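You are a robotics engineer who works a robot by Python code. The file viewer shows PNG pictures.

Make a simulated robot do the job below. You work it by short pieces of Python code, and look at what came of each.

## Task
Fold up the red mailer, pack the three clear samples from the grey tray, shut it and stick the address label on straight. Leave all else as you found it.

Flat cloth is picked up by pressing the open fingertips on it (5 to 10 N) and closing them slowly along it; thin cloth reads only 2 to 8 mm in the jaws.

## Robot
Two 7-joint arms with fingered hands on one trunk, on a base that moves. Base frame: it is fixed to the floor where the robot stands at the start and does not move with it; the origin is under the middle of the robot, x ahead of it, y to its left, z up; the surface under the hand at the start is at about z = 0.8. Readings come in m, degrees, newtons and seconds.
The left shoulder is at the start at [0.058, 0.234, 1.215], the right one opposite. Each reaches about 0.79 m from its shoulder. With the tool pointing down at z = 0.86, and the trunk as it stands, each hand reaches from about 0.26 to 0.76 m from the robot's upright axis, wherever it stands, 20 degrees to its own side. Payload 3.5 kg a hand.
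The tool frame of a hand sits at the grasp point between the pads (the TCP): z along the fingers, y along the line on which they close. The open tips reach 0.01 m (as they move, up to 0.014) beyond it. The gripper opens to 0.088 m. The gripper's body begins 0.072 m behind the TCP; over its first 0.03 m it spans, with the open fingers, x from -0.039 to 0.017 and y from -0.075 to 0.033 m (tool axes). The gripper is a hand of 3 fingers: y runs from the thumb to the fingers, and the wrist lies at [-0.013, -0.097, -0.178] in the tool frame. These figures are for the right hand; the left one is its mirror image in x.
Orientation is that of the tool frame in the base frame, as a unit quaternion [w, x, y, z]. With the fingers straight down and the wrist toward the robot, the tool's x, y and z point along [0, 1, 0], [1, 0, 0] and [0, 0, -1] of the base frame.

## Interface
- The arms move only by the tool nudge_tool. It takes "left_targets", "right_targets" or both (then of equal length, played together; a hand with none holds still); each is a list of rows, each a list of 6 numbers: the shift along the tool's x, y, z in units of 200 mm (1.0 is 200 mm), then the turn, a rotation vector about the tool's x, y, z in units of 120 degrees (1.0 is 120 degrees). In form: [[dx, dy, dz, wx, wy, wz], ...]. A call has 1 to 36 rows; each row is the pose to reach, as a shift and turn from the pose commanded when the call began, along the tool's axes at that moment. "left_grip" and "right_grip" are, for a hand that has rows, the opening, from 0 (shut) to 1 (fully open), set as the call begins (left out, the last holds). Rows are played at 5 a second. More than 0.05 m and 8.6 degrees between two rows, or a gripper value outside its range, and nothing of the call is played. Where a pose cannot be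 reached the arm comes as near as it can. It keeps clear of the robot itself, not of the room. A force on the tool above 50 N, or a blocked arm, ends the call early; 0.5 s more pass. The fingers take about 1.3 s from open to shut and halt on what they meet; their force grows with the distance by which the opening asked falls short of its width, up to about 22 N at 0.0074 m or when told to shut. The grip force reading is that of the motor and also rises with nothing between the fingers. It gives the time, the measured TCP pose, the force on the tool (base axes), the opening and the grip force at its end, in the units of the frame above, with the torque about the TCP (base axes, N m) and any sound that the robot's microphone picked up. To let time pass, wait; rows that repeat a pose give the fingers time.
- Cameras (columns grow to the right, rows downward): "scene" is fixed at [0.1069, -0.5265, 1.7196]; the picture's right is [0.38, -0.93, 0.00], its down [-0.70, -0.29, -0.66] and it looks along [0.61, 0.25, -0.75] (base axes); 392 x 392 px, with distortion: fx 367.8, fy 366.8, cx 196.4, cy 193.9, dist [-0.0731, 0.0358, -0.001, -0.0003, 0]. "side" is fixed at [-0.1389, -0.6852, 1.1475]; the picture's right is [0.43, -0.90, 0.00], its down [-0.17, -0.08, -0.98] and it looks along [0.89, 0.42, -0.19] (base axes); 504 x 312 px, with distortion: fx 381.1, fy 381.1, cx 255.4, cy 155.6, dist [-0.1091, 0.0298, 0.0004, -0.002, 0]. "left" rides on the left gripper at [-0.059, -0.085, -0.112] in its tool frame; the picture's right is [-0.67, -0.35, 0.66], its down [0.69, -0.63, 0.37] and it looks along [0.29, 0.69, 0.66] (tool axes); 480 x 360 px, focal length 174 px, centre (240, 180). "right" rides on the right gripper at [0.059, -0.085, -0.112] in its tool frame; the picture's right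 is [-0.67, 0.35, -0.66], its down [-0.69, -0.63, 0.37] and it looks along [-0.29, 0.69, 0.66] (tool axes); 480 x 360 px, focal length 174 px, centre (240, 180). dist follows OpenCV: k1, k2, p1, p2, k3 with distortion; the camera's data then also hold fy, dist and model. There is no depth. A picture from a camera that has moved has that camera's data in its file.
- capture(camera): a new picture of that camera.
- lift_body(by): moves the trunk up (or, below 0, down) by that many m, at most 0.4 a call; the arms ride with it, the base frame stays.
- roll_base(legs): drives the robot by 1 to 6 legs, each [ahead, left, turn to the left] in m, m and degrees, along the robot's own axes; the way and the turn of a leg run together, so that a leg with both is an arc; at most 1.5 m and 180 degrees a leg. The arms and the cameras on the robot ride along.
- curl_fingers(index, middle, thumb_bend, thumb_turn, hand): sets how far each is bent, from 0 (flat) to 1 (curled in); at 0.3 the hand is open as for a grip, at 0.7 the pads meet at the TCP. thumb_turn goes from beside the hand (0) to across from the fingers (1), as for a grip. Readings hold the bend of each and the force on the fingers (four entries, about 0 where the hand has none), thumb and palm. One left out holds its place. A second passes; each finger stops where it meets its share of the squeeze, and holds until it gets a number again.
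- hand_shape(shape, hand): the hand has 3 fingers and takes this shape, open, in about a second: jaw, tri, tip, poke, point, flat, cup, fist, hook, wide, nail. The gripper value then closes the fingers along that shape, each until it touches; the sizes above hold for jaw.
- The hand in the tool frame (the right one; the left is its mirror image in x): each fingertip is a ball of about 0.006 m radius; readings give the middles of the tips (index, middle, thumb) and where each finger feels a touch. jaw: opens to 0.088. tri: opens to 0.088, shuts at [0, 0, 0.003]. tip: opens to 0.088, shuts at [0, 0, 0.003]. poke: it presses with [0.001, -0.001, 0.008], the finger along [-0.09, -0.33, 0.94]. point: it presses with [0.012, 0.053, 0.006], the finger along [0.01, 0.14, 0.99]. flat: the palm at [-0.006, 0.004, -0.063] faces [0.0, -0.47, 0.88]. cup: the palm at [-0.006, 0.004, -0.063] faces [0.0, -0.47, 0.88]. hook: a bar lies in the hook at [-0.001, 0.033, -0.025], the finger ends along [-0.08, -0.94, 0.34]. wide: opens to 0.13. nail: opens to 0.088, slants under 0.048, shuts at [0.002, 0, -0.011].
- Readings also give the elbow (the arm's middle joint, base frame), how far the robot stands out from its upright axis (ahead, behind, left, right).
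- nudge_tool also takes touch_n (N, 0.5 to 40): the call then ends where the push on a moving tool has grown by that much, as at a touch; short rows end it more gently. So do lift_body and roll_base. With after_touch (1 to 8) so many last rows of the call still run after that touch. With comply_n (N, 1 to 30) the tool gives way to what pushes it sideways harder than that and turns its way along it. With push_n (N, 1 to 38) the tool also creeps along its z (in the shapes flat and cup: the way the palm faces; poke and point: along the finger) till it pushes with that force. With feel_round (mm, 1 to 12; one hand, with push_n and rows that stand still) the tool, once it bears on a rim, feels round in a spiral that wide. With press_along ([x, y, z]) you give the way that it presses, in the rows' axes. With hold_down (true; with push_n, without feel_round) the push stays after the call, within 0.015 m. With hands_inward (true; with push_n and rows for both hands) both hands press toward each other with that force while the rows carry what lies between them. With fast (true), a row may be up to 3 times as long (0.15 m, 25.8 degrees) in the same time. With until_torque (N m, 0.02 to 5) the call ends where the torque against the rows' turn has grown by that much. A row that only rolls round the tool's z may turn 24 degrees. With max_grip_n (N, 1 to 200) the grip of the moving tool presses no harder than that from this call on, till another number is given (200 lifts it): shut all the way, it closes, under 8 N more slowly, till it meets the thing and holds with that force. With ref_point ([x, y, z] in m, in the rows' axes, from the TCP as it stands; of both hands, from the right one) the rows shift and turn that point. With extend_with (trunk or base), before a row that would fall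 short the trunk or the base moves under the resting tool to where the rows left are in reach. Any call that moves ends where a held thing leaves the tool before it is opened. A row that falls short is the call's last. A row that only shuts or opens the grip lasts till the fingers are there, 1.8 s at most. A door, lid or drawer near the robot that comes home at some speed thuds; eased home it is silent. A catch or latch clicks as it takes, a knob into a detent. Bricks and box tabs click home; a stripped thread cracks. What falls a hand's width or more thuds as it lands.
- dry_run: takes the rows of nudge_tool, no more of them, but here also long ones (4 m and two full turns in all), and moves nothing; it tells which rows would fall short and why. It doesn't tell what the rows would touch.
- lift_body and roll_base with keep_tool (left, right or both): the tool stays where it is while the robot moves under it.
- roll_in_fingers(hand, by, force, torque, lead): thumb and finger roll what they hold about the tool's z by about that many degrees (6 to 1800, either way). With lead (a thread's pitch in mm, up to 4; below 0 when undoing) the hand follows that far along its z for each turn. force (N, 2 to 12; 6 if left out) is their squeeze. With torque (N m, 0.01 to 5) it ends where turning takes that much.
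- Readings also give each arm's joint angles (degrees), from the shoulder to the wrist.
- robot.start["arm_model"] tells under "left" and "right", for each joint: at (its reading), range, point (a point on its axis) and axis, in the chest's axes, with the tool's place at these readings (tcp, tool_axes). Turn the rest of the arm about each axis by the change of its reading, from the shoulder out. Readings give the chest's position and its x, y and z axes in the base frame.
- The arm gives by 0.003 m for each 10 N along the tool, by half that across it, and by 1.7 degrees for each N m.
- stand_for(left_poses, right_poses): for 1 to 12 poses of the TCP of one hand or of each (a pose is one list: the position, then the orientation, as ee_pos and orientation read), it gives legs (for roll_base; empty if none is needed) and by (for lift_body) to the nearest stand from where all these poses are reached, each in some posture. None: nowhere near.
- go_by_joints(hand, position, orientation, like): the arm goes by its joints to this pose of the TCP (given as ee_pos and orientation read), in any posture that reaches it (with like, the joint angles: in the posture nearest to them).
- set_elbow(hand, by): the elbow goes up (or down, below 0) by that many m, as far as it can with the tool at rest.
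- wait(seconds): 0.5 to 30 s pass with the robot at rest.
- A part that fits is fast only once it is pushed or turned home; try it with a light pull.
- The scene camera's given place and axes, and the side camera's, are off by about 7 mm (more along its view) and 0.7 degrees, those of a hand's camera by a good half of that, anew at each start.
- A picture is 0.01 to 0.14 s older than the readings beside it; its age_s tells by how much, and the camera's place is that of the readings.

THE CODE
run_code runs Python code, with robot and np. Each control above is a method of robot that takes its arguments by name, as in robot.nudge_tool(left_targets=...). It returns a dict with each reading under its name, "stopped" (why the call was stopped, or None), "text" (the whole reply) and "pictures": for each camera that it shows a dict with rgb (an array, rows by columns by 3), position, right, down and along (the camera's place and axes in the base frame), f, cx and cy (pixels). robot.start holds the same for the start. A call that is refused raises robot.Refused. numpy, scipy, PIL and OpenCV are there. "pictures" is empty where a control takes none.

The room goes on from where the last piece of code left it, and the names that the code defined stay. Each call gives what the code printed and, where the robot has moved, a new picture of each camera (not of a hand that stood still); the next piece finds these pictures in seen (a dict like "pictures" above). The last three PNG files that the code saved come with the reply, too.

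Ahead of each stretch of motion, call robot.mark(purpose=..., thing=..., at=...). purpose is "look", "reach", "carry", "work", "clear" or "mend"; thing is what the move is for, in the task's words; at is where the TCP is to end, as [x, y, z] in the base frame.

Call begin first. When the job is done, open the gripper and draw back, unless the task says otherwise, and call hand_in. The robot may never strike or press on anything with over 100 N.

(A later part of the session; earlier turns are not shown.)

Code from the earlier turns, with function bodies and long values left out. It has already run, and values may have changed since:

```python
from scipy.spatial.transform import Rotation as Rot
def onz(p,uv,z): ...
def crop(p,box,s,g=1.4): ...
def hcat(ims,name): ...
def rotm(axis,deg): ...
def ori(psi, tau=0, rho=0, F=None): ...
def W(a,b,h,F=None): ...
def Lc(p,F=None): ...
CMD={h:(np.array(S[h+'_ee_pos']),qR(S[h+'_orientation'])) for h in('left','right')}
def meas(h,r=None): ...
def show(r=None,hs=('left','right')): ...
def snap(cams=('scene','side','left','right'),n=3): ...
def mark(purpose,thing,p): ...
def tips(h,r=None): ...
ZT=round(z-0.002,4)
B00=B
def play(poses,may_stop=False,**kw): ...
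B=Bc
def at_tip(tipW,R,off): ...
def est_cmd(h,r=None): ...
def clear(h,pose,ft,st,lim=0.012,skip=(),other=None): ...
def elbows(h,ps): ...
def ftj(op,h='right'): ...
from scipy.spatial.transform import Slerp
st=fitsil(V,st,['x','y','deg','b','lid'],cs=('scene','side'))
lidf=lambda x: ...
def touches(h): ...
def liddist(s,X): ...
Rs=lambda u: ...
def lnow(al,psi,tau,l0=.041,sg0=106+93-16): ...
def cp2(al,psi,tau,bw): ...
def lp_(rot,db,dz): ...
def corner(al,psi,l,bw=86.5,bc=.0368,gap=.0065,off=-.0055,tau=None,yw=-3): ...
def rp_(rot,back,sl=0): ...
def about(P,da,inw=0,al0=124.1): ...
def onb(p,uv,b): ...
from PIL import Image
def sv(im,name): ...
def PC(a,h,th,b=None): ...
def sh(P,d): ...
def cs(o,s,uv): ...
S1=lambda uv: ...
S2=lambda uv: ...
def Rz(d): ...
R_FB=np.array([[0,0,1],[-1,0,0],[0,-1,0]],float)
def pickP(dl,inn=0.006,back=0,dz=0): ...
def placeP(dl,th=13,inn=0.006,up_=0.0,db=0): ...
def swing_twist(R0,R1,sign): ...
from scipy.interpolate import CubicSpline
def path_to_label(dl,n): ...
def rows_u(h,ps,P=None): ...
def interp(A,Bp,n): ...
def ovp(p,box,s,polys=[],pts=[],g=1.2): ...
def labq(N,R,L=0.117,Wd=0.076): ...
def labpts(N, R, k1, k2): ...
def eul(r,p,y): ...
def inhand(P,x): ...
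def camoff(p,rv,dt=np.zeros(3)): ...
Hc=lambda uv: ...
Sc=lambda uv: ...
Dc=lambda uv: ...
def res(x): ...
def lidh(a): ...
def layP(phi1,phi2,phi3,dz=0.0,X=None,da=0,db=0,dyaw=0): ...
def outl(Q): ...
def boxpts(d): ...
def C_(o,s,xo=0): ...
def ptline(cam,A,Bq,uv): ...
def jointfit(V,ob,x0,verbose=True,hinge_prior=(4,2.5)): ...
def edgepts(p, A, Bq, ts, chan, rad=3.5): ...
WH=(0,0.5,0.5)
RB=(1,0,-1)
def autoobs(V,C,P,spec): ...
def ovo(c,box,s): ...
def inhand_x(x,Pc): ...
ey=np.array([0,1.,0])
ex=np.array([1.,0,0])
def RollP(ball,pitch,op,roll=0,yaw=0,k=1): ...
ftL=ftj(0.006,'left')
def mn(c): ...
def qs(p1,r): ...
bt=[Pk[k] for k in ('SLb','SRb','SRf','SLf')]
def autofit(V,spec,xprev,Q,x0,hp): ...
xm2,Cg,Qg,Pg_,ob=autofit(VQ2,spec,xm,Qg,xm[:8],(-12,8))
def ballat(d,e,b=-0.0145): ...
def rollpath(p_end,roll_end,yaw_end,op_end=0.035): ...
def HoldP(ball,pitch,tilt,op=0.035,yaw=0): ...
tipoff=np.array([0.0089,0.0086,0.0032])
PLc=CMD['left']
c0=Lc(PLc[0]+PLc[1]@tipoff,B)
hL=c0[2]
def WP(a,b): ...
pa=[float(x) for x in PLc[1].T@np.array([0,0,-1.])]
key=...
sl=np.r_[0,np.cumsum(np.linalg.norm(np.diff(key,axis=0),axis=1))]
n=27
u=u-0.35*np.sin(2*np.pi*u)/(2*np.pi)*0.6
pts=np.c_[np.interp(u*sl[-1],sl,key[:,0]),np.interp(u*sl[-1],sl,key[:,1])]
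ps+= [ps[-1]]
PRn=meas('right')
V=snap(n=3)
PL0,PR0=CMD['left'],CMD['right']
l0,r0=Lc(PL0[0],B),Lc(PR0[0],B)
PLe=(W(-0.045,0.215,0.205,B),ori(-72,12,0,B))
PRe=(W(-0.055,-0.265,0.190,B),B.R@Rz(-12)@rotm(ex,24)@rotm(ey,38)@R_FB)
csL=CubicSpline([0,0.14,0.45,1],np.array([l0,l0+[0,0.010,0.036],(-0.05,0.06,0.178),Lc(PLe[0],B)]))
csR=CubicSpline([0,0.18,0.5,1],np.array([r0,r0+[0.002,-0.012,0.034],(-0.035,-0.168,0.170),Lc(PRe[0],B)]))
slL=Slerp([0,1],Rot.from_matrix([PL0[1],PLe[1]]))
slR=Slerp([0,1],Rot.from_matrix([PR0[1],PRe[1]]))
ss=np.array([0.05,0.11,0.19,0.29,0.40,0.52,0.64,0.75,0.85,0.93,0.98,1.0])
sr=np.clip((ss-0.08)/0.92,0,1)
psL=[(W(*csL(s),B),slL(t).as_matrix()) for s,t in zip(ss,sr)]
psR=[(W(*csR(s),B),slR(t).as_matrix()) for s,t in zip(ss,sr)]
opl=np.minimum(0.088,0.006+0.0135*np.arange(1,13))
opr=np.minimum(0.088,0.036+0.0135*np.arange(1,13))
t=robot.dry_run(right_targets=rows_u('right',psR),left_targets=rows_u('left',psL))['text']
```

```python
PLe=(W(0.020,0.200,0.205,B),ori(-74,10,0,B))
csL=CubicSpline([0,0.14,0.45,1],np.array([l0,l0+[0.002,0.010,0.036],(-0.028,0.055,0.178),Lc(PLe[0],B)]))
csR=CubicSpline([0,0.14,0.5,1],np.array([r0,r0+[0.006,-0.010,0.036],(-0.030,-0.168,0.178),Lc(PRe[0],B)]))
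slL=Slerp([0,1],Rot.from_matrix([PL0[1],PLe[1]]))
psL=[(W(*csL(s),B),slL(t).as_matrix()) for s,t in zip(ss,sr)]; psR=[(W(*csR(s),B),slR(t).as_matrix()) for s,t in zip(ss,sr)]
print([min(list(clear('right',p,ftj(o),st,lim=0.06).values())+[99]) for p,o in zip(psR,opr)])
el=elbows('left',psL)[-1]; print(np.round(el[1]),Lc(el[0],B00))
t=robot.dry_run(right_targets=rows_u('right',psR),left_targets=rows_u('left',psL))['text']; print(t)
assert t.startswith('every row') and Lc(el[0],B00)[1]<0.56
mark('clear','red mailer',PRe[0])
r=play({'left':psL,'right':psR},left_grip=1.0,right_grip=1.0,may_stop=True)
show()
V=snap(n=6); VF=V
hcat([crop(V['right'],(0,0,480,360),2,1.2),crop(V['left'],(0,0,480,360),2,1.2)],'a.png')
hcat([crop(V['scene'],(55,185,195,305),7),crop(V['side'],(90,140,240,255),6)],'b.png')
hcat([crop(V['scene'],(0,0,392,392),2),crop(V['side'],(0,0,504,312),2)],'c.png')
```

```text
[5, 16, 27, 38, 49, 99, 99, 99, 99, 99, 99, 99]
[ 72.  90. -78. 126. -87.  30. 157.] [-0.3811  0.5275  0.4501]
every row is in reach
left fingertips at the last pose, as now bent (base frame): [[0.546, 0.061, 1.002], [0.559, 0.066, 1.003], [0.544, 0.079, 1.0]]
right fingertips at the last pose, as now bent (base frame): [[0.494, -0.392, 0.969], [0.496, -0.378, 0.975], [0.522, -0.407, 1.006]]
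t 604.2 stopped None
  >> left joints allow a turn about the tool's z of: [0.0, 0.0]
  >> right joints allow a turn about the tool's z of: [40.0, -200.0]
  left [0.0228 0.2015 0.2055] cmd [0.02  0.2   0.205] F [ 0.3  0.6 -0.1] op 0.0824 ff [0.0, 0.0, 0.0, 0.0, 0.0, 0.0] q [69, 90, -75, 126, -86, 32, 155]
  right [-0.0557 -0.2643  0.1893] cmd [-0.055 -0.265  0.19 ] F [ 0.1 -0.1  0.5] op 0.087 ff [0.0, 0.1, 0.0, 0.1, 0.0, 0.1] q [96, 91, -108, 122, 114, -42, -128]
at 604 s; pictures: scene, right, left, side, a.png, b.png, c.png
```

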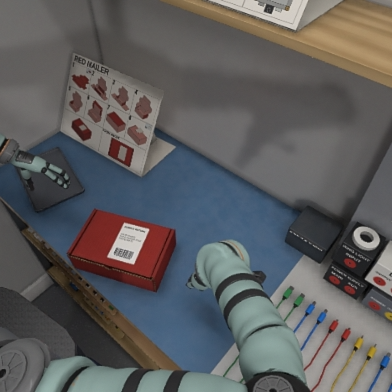

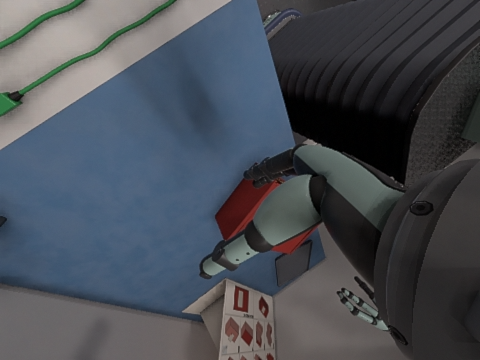

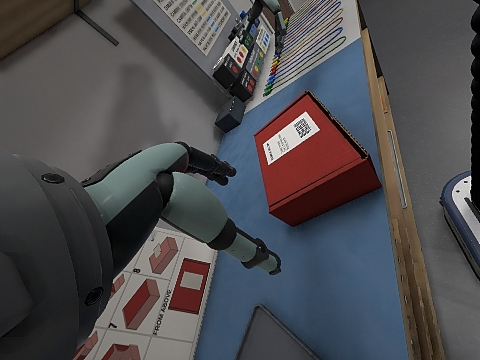

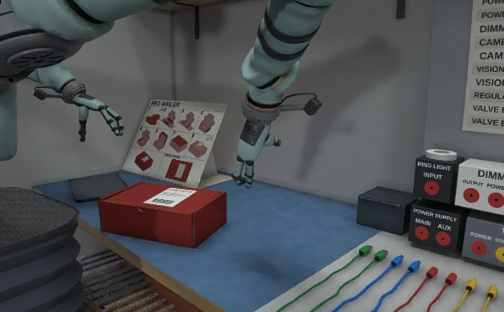

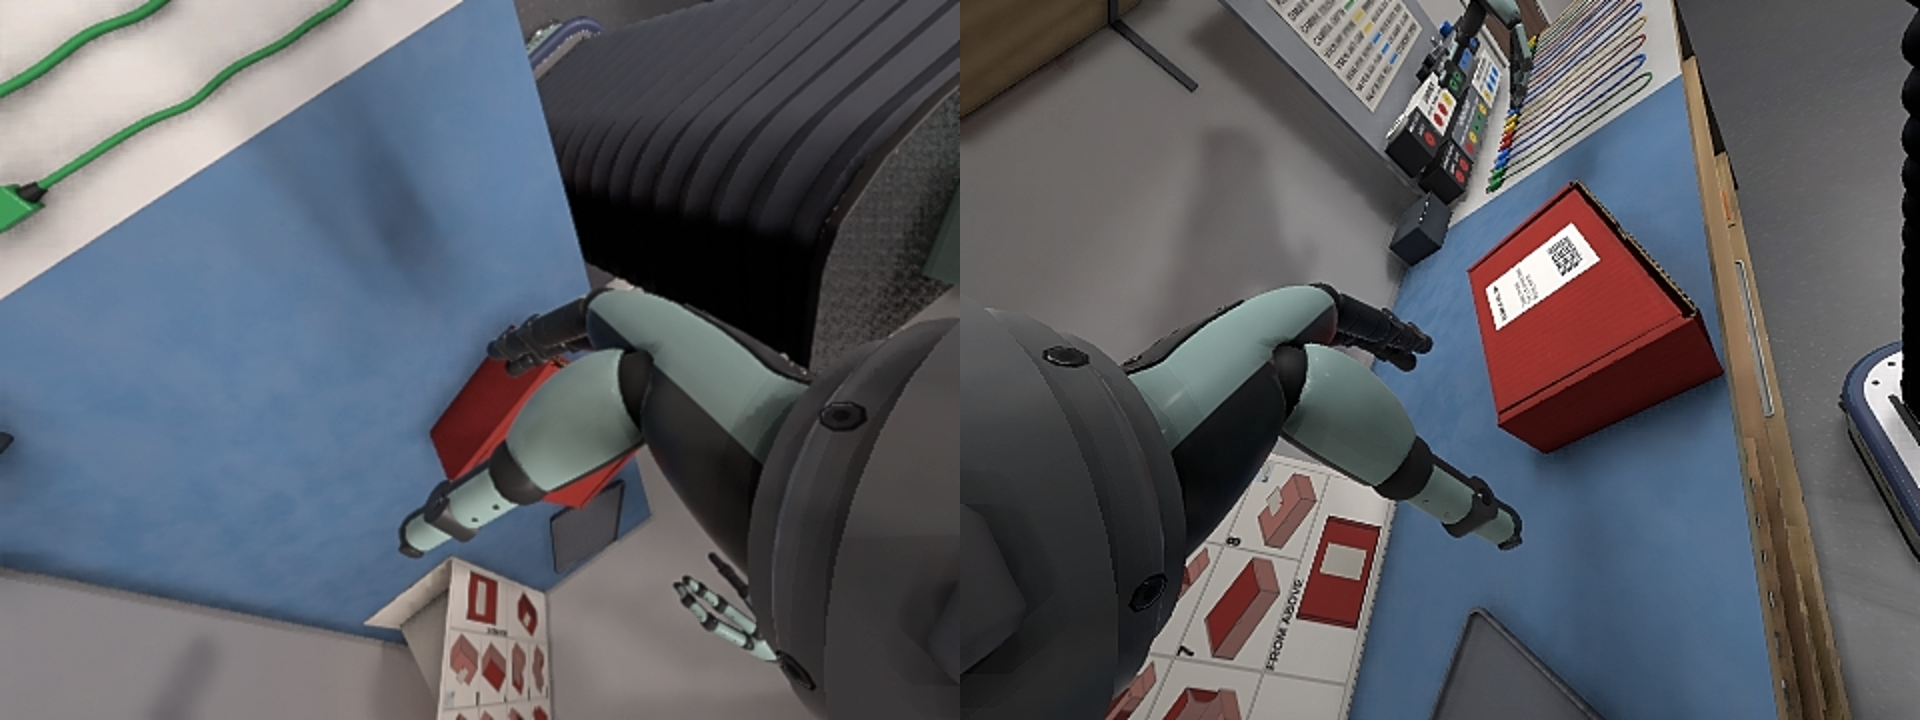

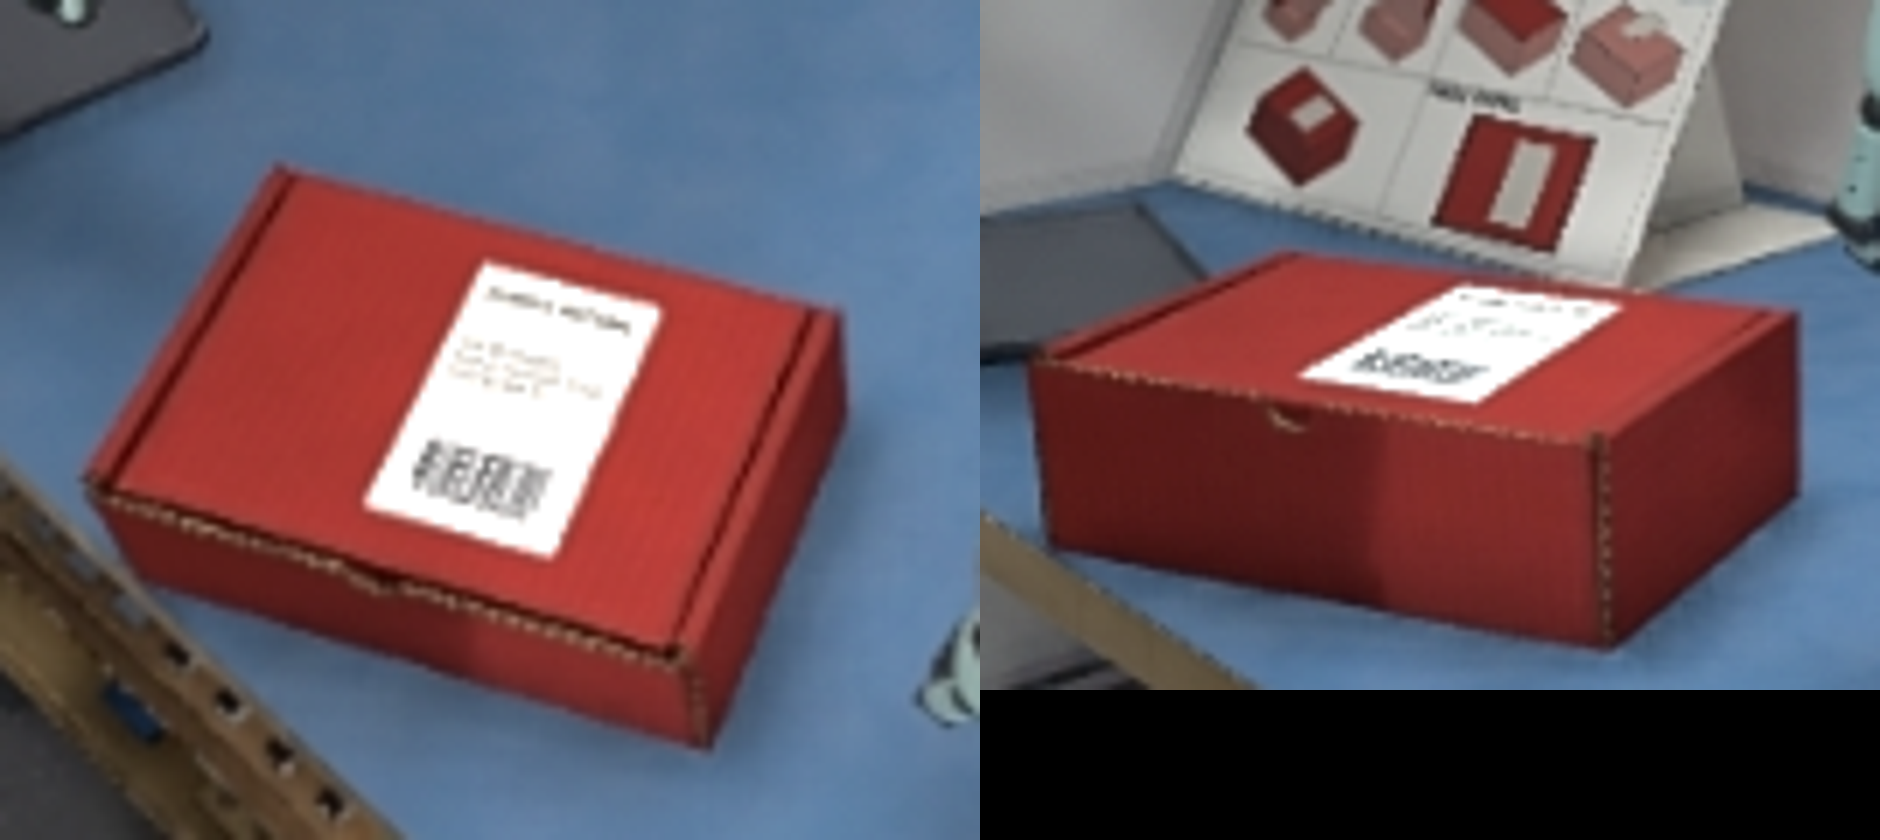

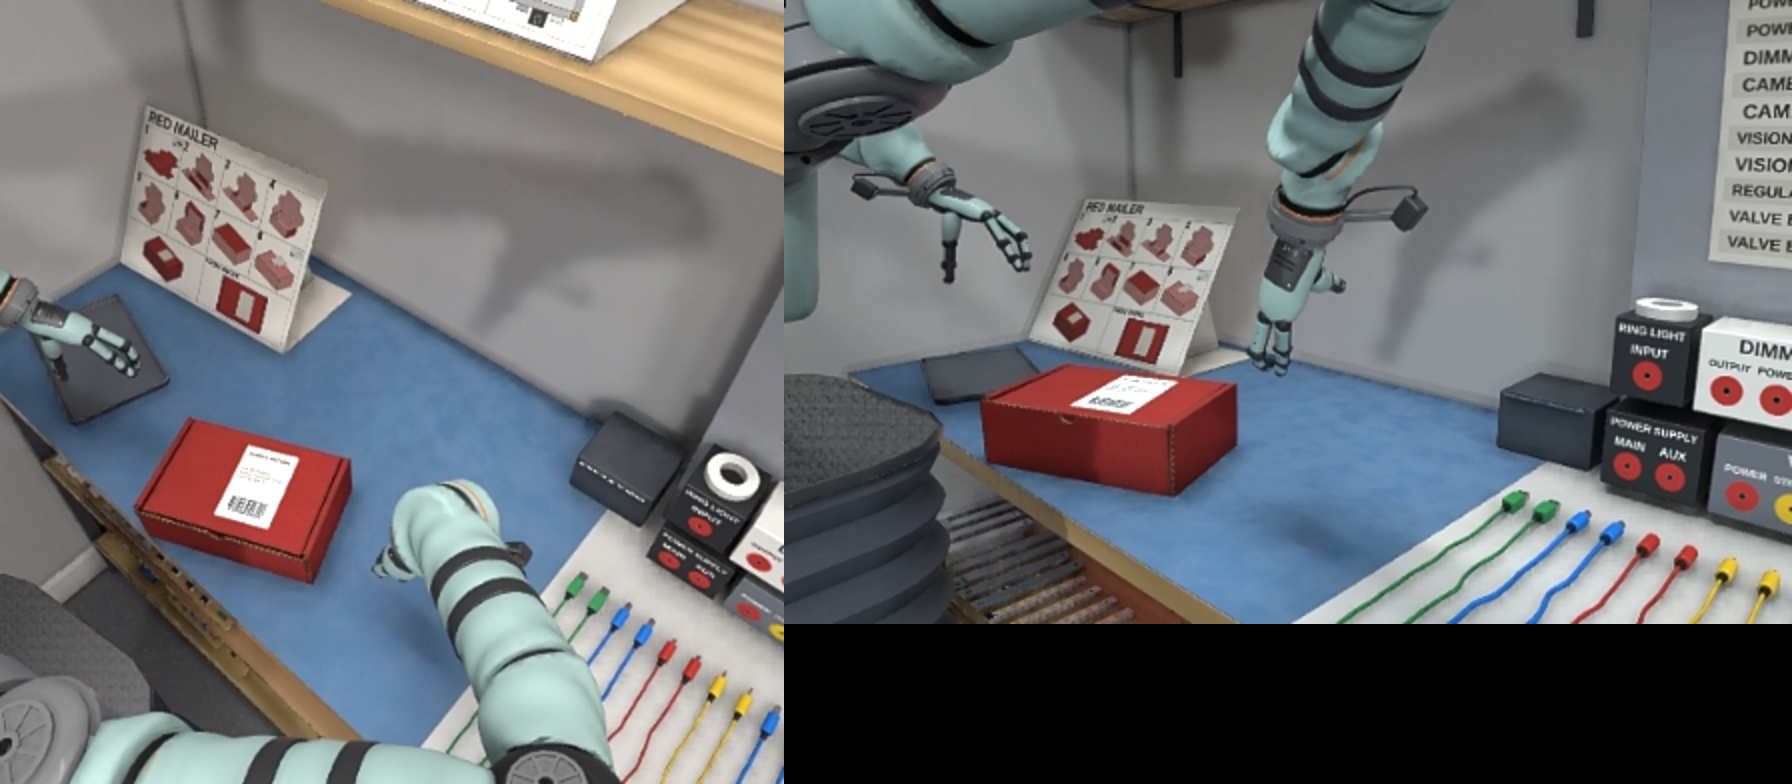

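```python
Qt=labpts(W(-0.0585,-0.020,0.0778,B),B.R@eul(0.8*0,-1.2,0.8),0,0)
Pp=boxpts(xm2[8:15])
for i in range(4): Pp[f'{i}L']=Qt[i,0]; Pp[f'{i}R']=Qt[i,1]
def line_dir(cam,k,ch,z0,z1,ts=np.linspace(.1,.9,14)):
    uv=edgepts(cam,Pp[k[0]],Pp[k[1]],ts,ch,2.5)
    X=np.array([Lc(np.ravel(onz(cam,u,ZT+z0+(z1-z0)*t)),B)[:2] for u,t in zip(uv,ts)])
    m=X.mean(0); d=np.linalg.svd(X-m)[2][0]; a=np.degrees(np.arctan2(d[1],d[0]))
    return np.round(m,4), round((a+45)%90-45,2)
for cam in ('scene','left'):
    c=VF[cam]
    print(cam)
    for nm,k,ch,z0,z1 in (('label left',('0L','3L'),WH,.0778,.080),('label right',('0R','3R'),WH,.0778,.080),('label far',('3L','3R'),WH,.08,.08),('label near',('0L','0R'),WH,.0778,.0778),('box back',('LLb','LRb'),RB,.0803,.0803)):
        try: print('  ',nm,line_dir(c,k,ch,z0,z1))
        except Exception as e: print(nm,e)
p0=robot.start['pictures']
hcat([crop(p0['scene'],(0,0,392,392),2),crop(VF['scene'],(0,0,392,392),2)],'a.png')
hcat([crop(p0['side'],(0,60,504,312),1.9) if False else Image.fromarray(np.array(p0['side']['rgb'])).resize((958,593)),Image.fromarray(np.array(VF['side']['rgb']).astype(np.uint8)).resize((958,593))],'b.png')
hcat([crop(VF['left'],(240,80,400,240),8,1.3)],'c.png')
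```

```text
scene
   label left (array([-0.0008,  0.0172]), np.float64(1.78))
   label right (array([ 0.0001, -0.0599]), np.float64(1.57))
   label far (array([ 0.059 , -0.0182]), np.float64(1.05))
   label near (array([-0.0573, -0.0198]), np.float64(1.25))
   box back (array([ 0.0783, -0.0002]), np.float64(0.71))
left
   label left (array([-0.0001,  0.0152]), np.float64(0.6))
   label right (array([ 0.0012, -0.0621]), np.float64(0.36))
   label far (array([ 0.0574, -0.018 ]), np.float64(1.41))
   label near (array([-0.0576, -0.02  ]), np.float64(1.44))
   box back (array([0.0767, 0.0012]), np.float64(0.58))
at 604 s; pictures: a.png, b.png, c.png
```

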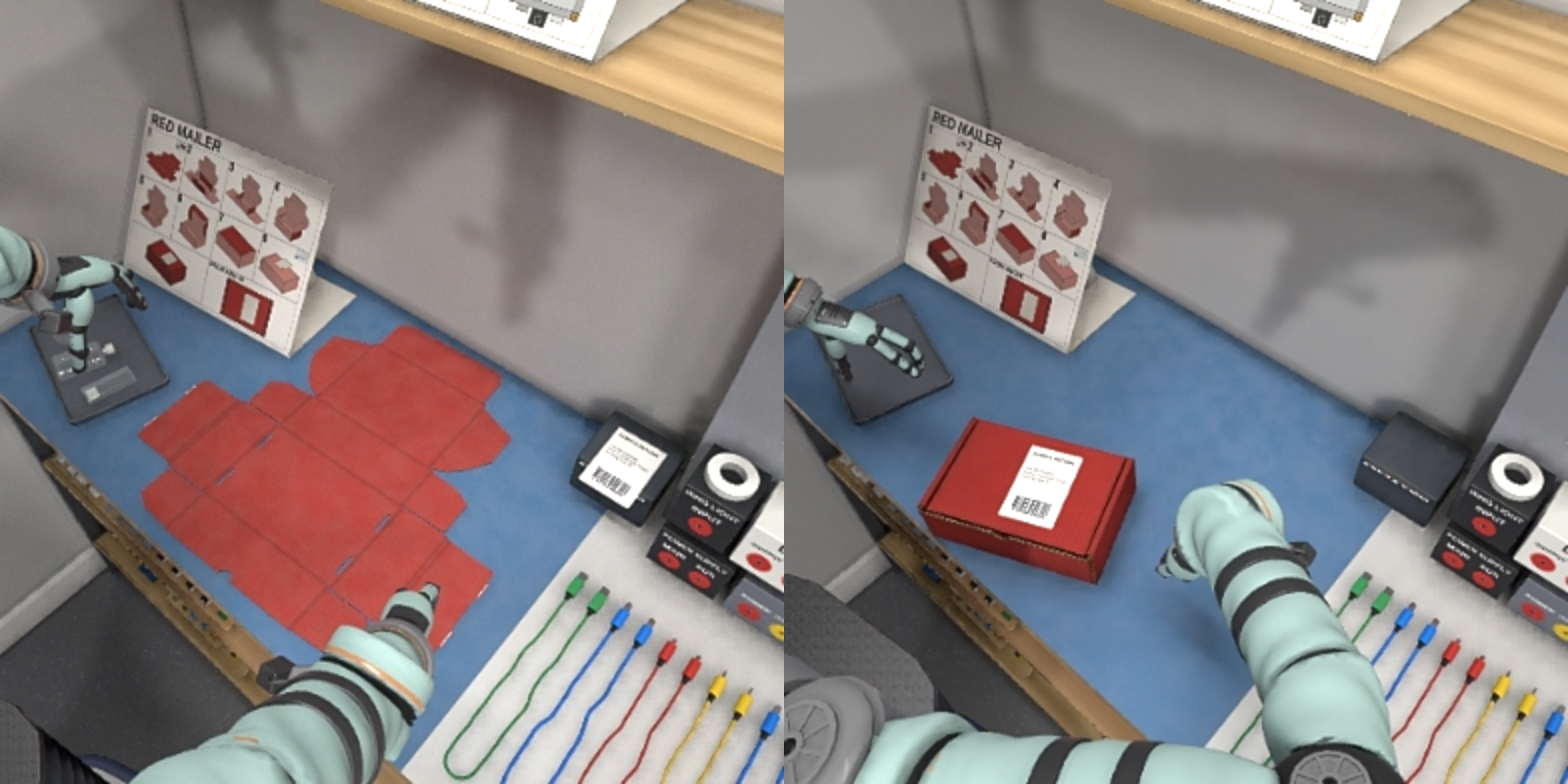

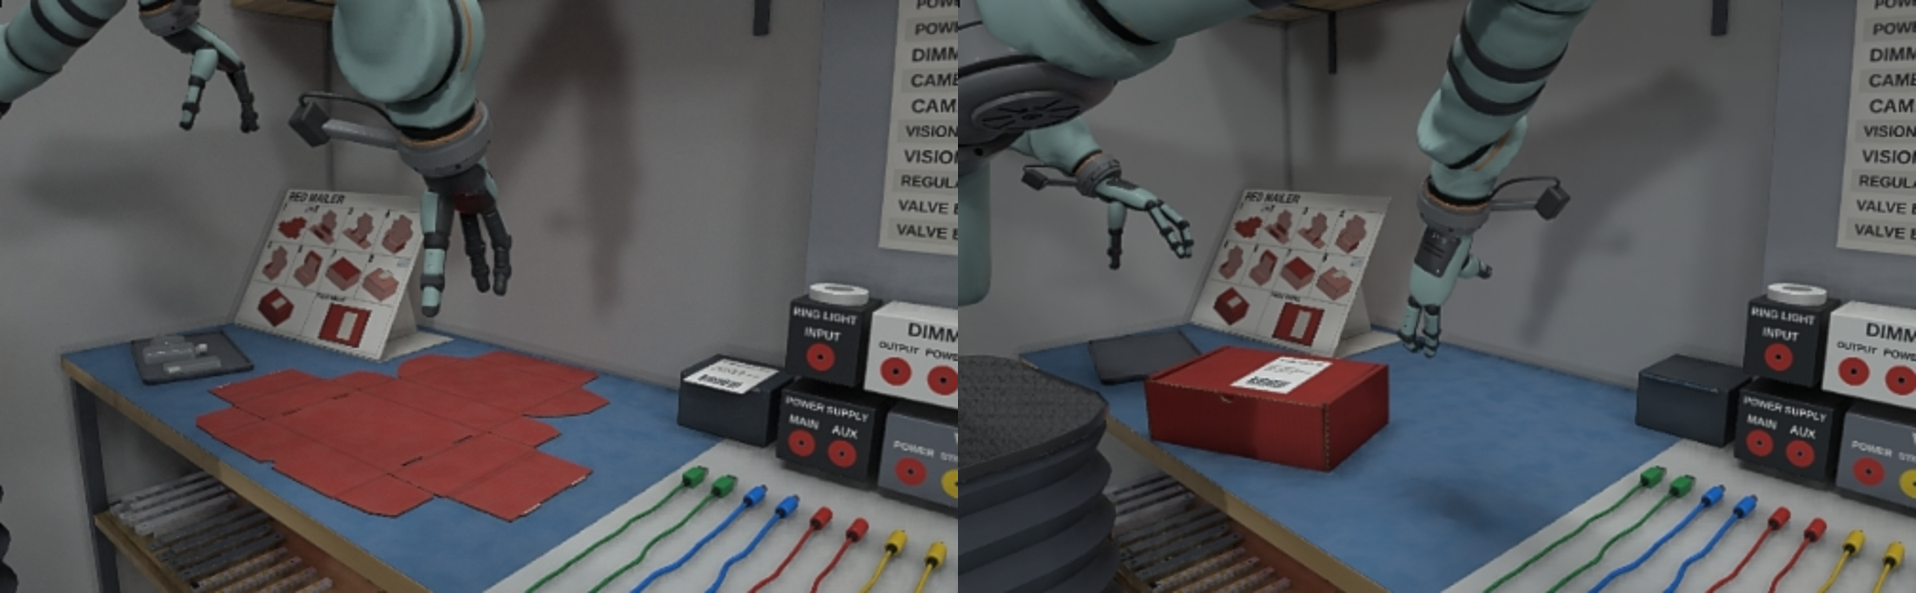

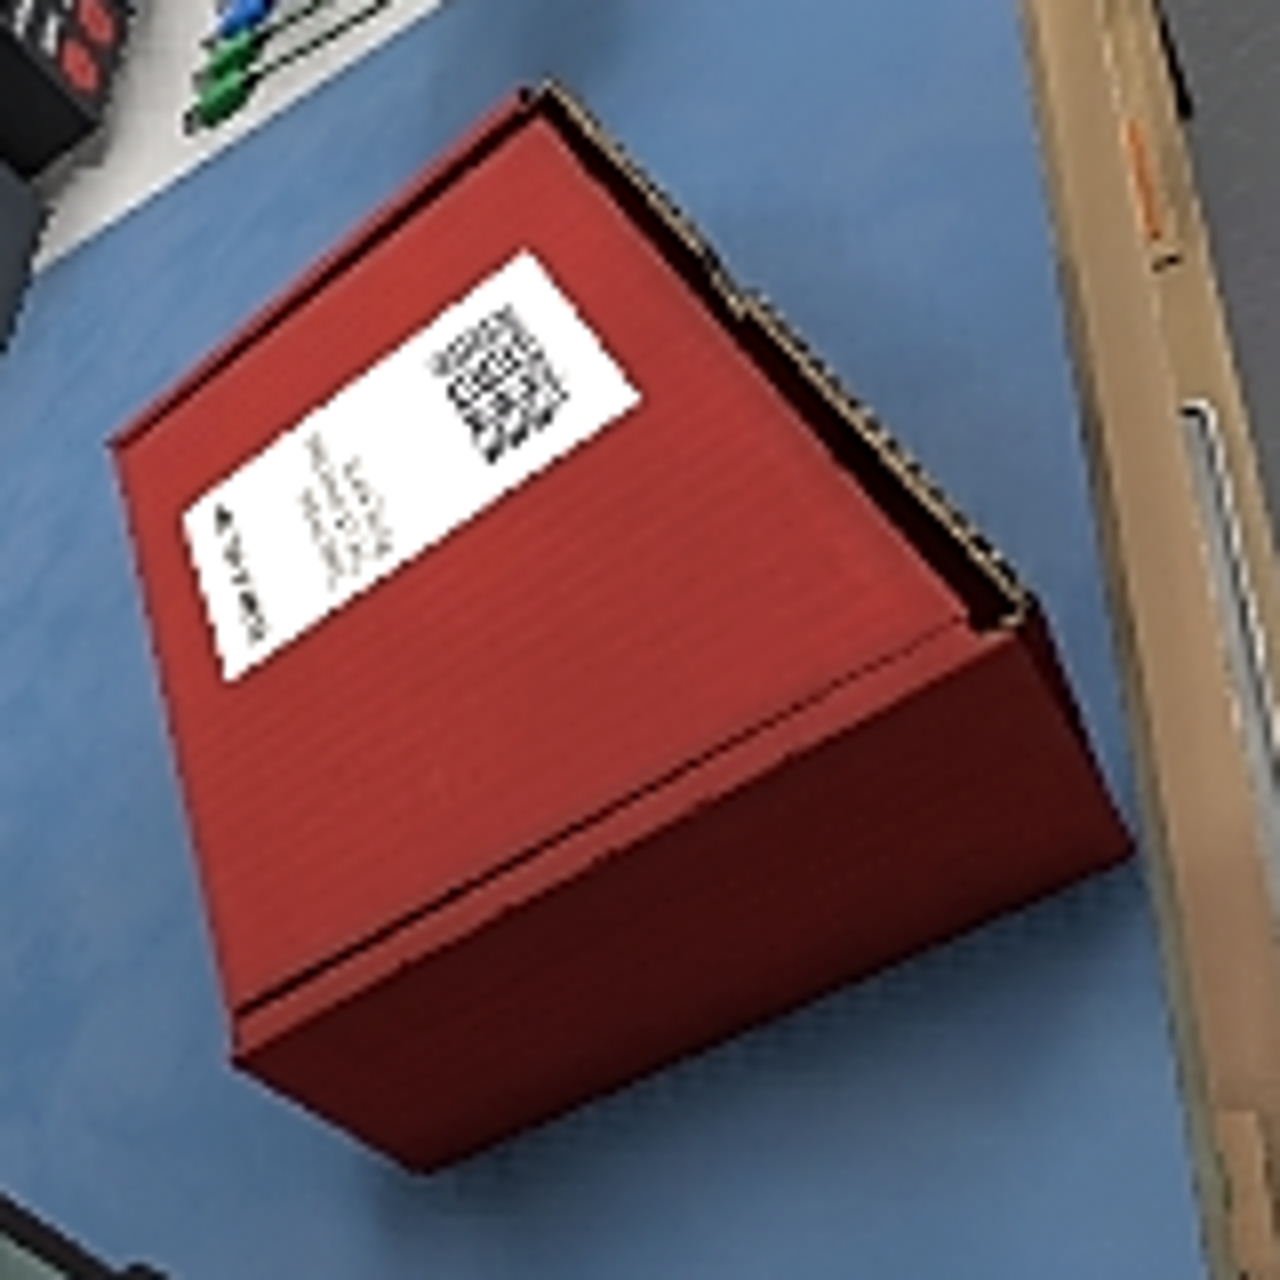

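Request:
hand_in()

```text
Handed in.
```

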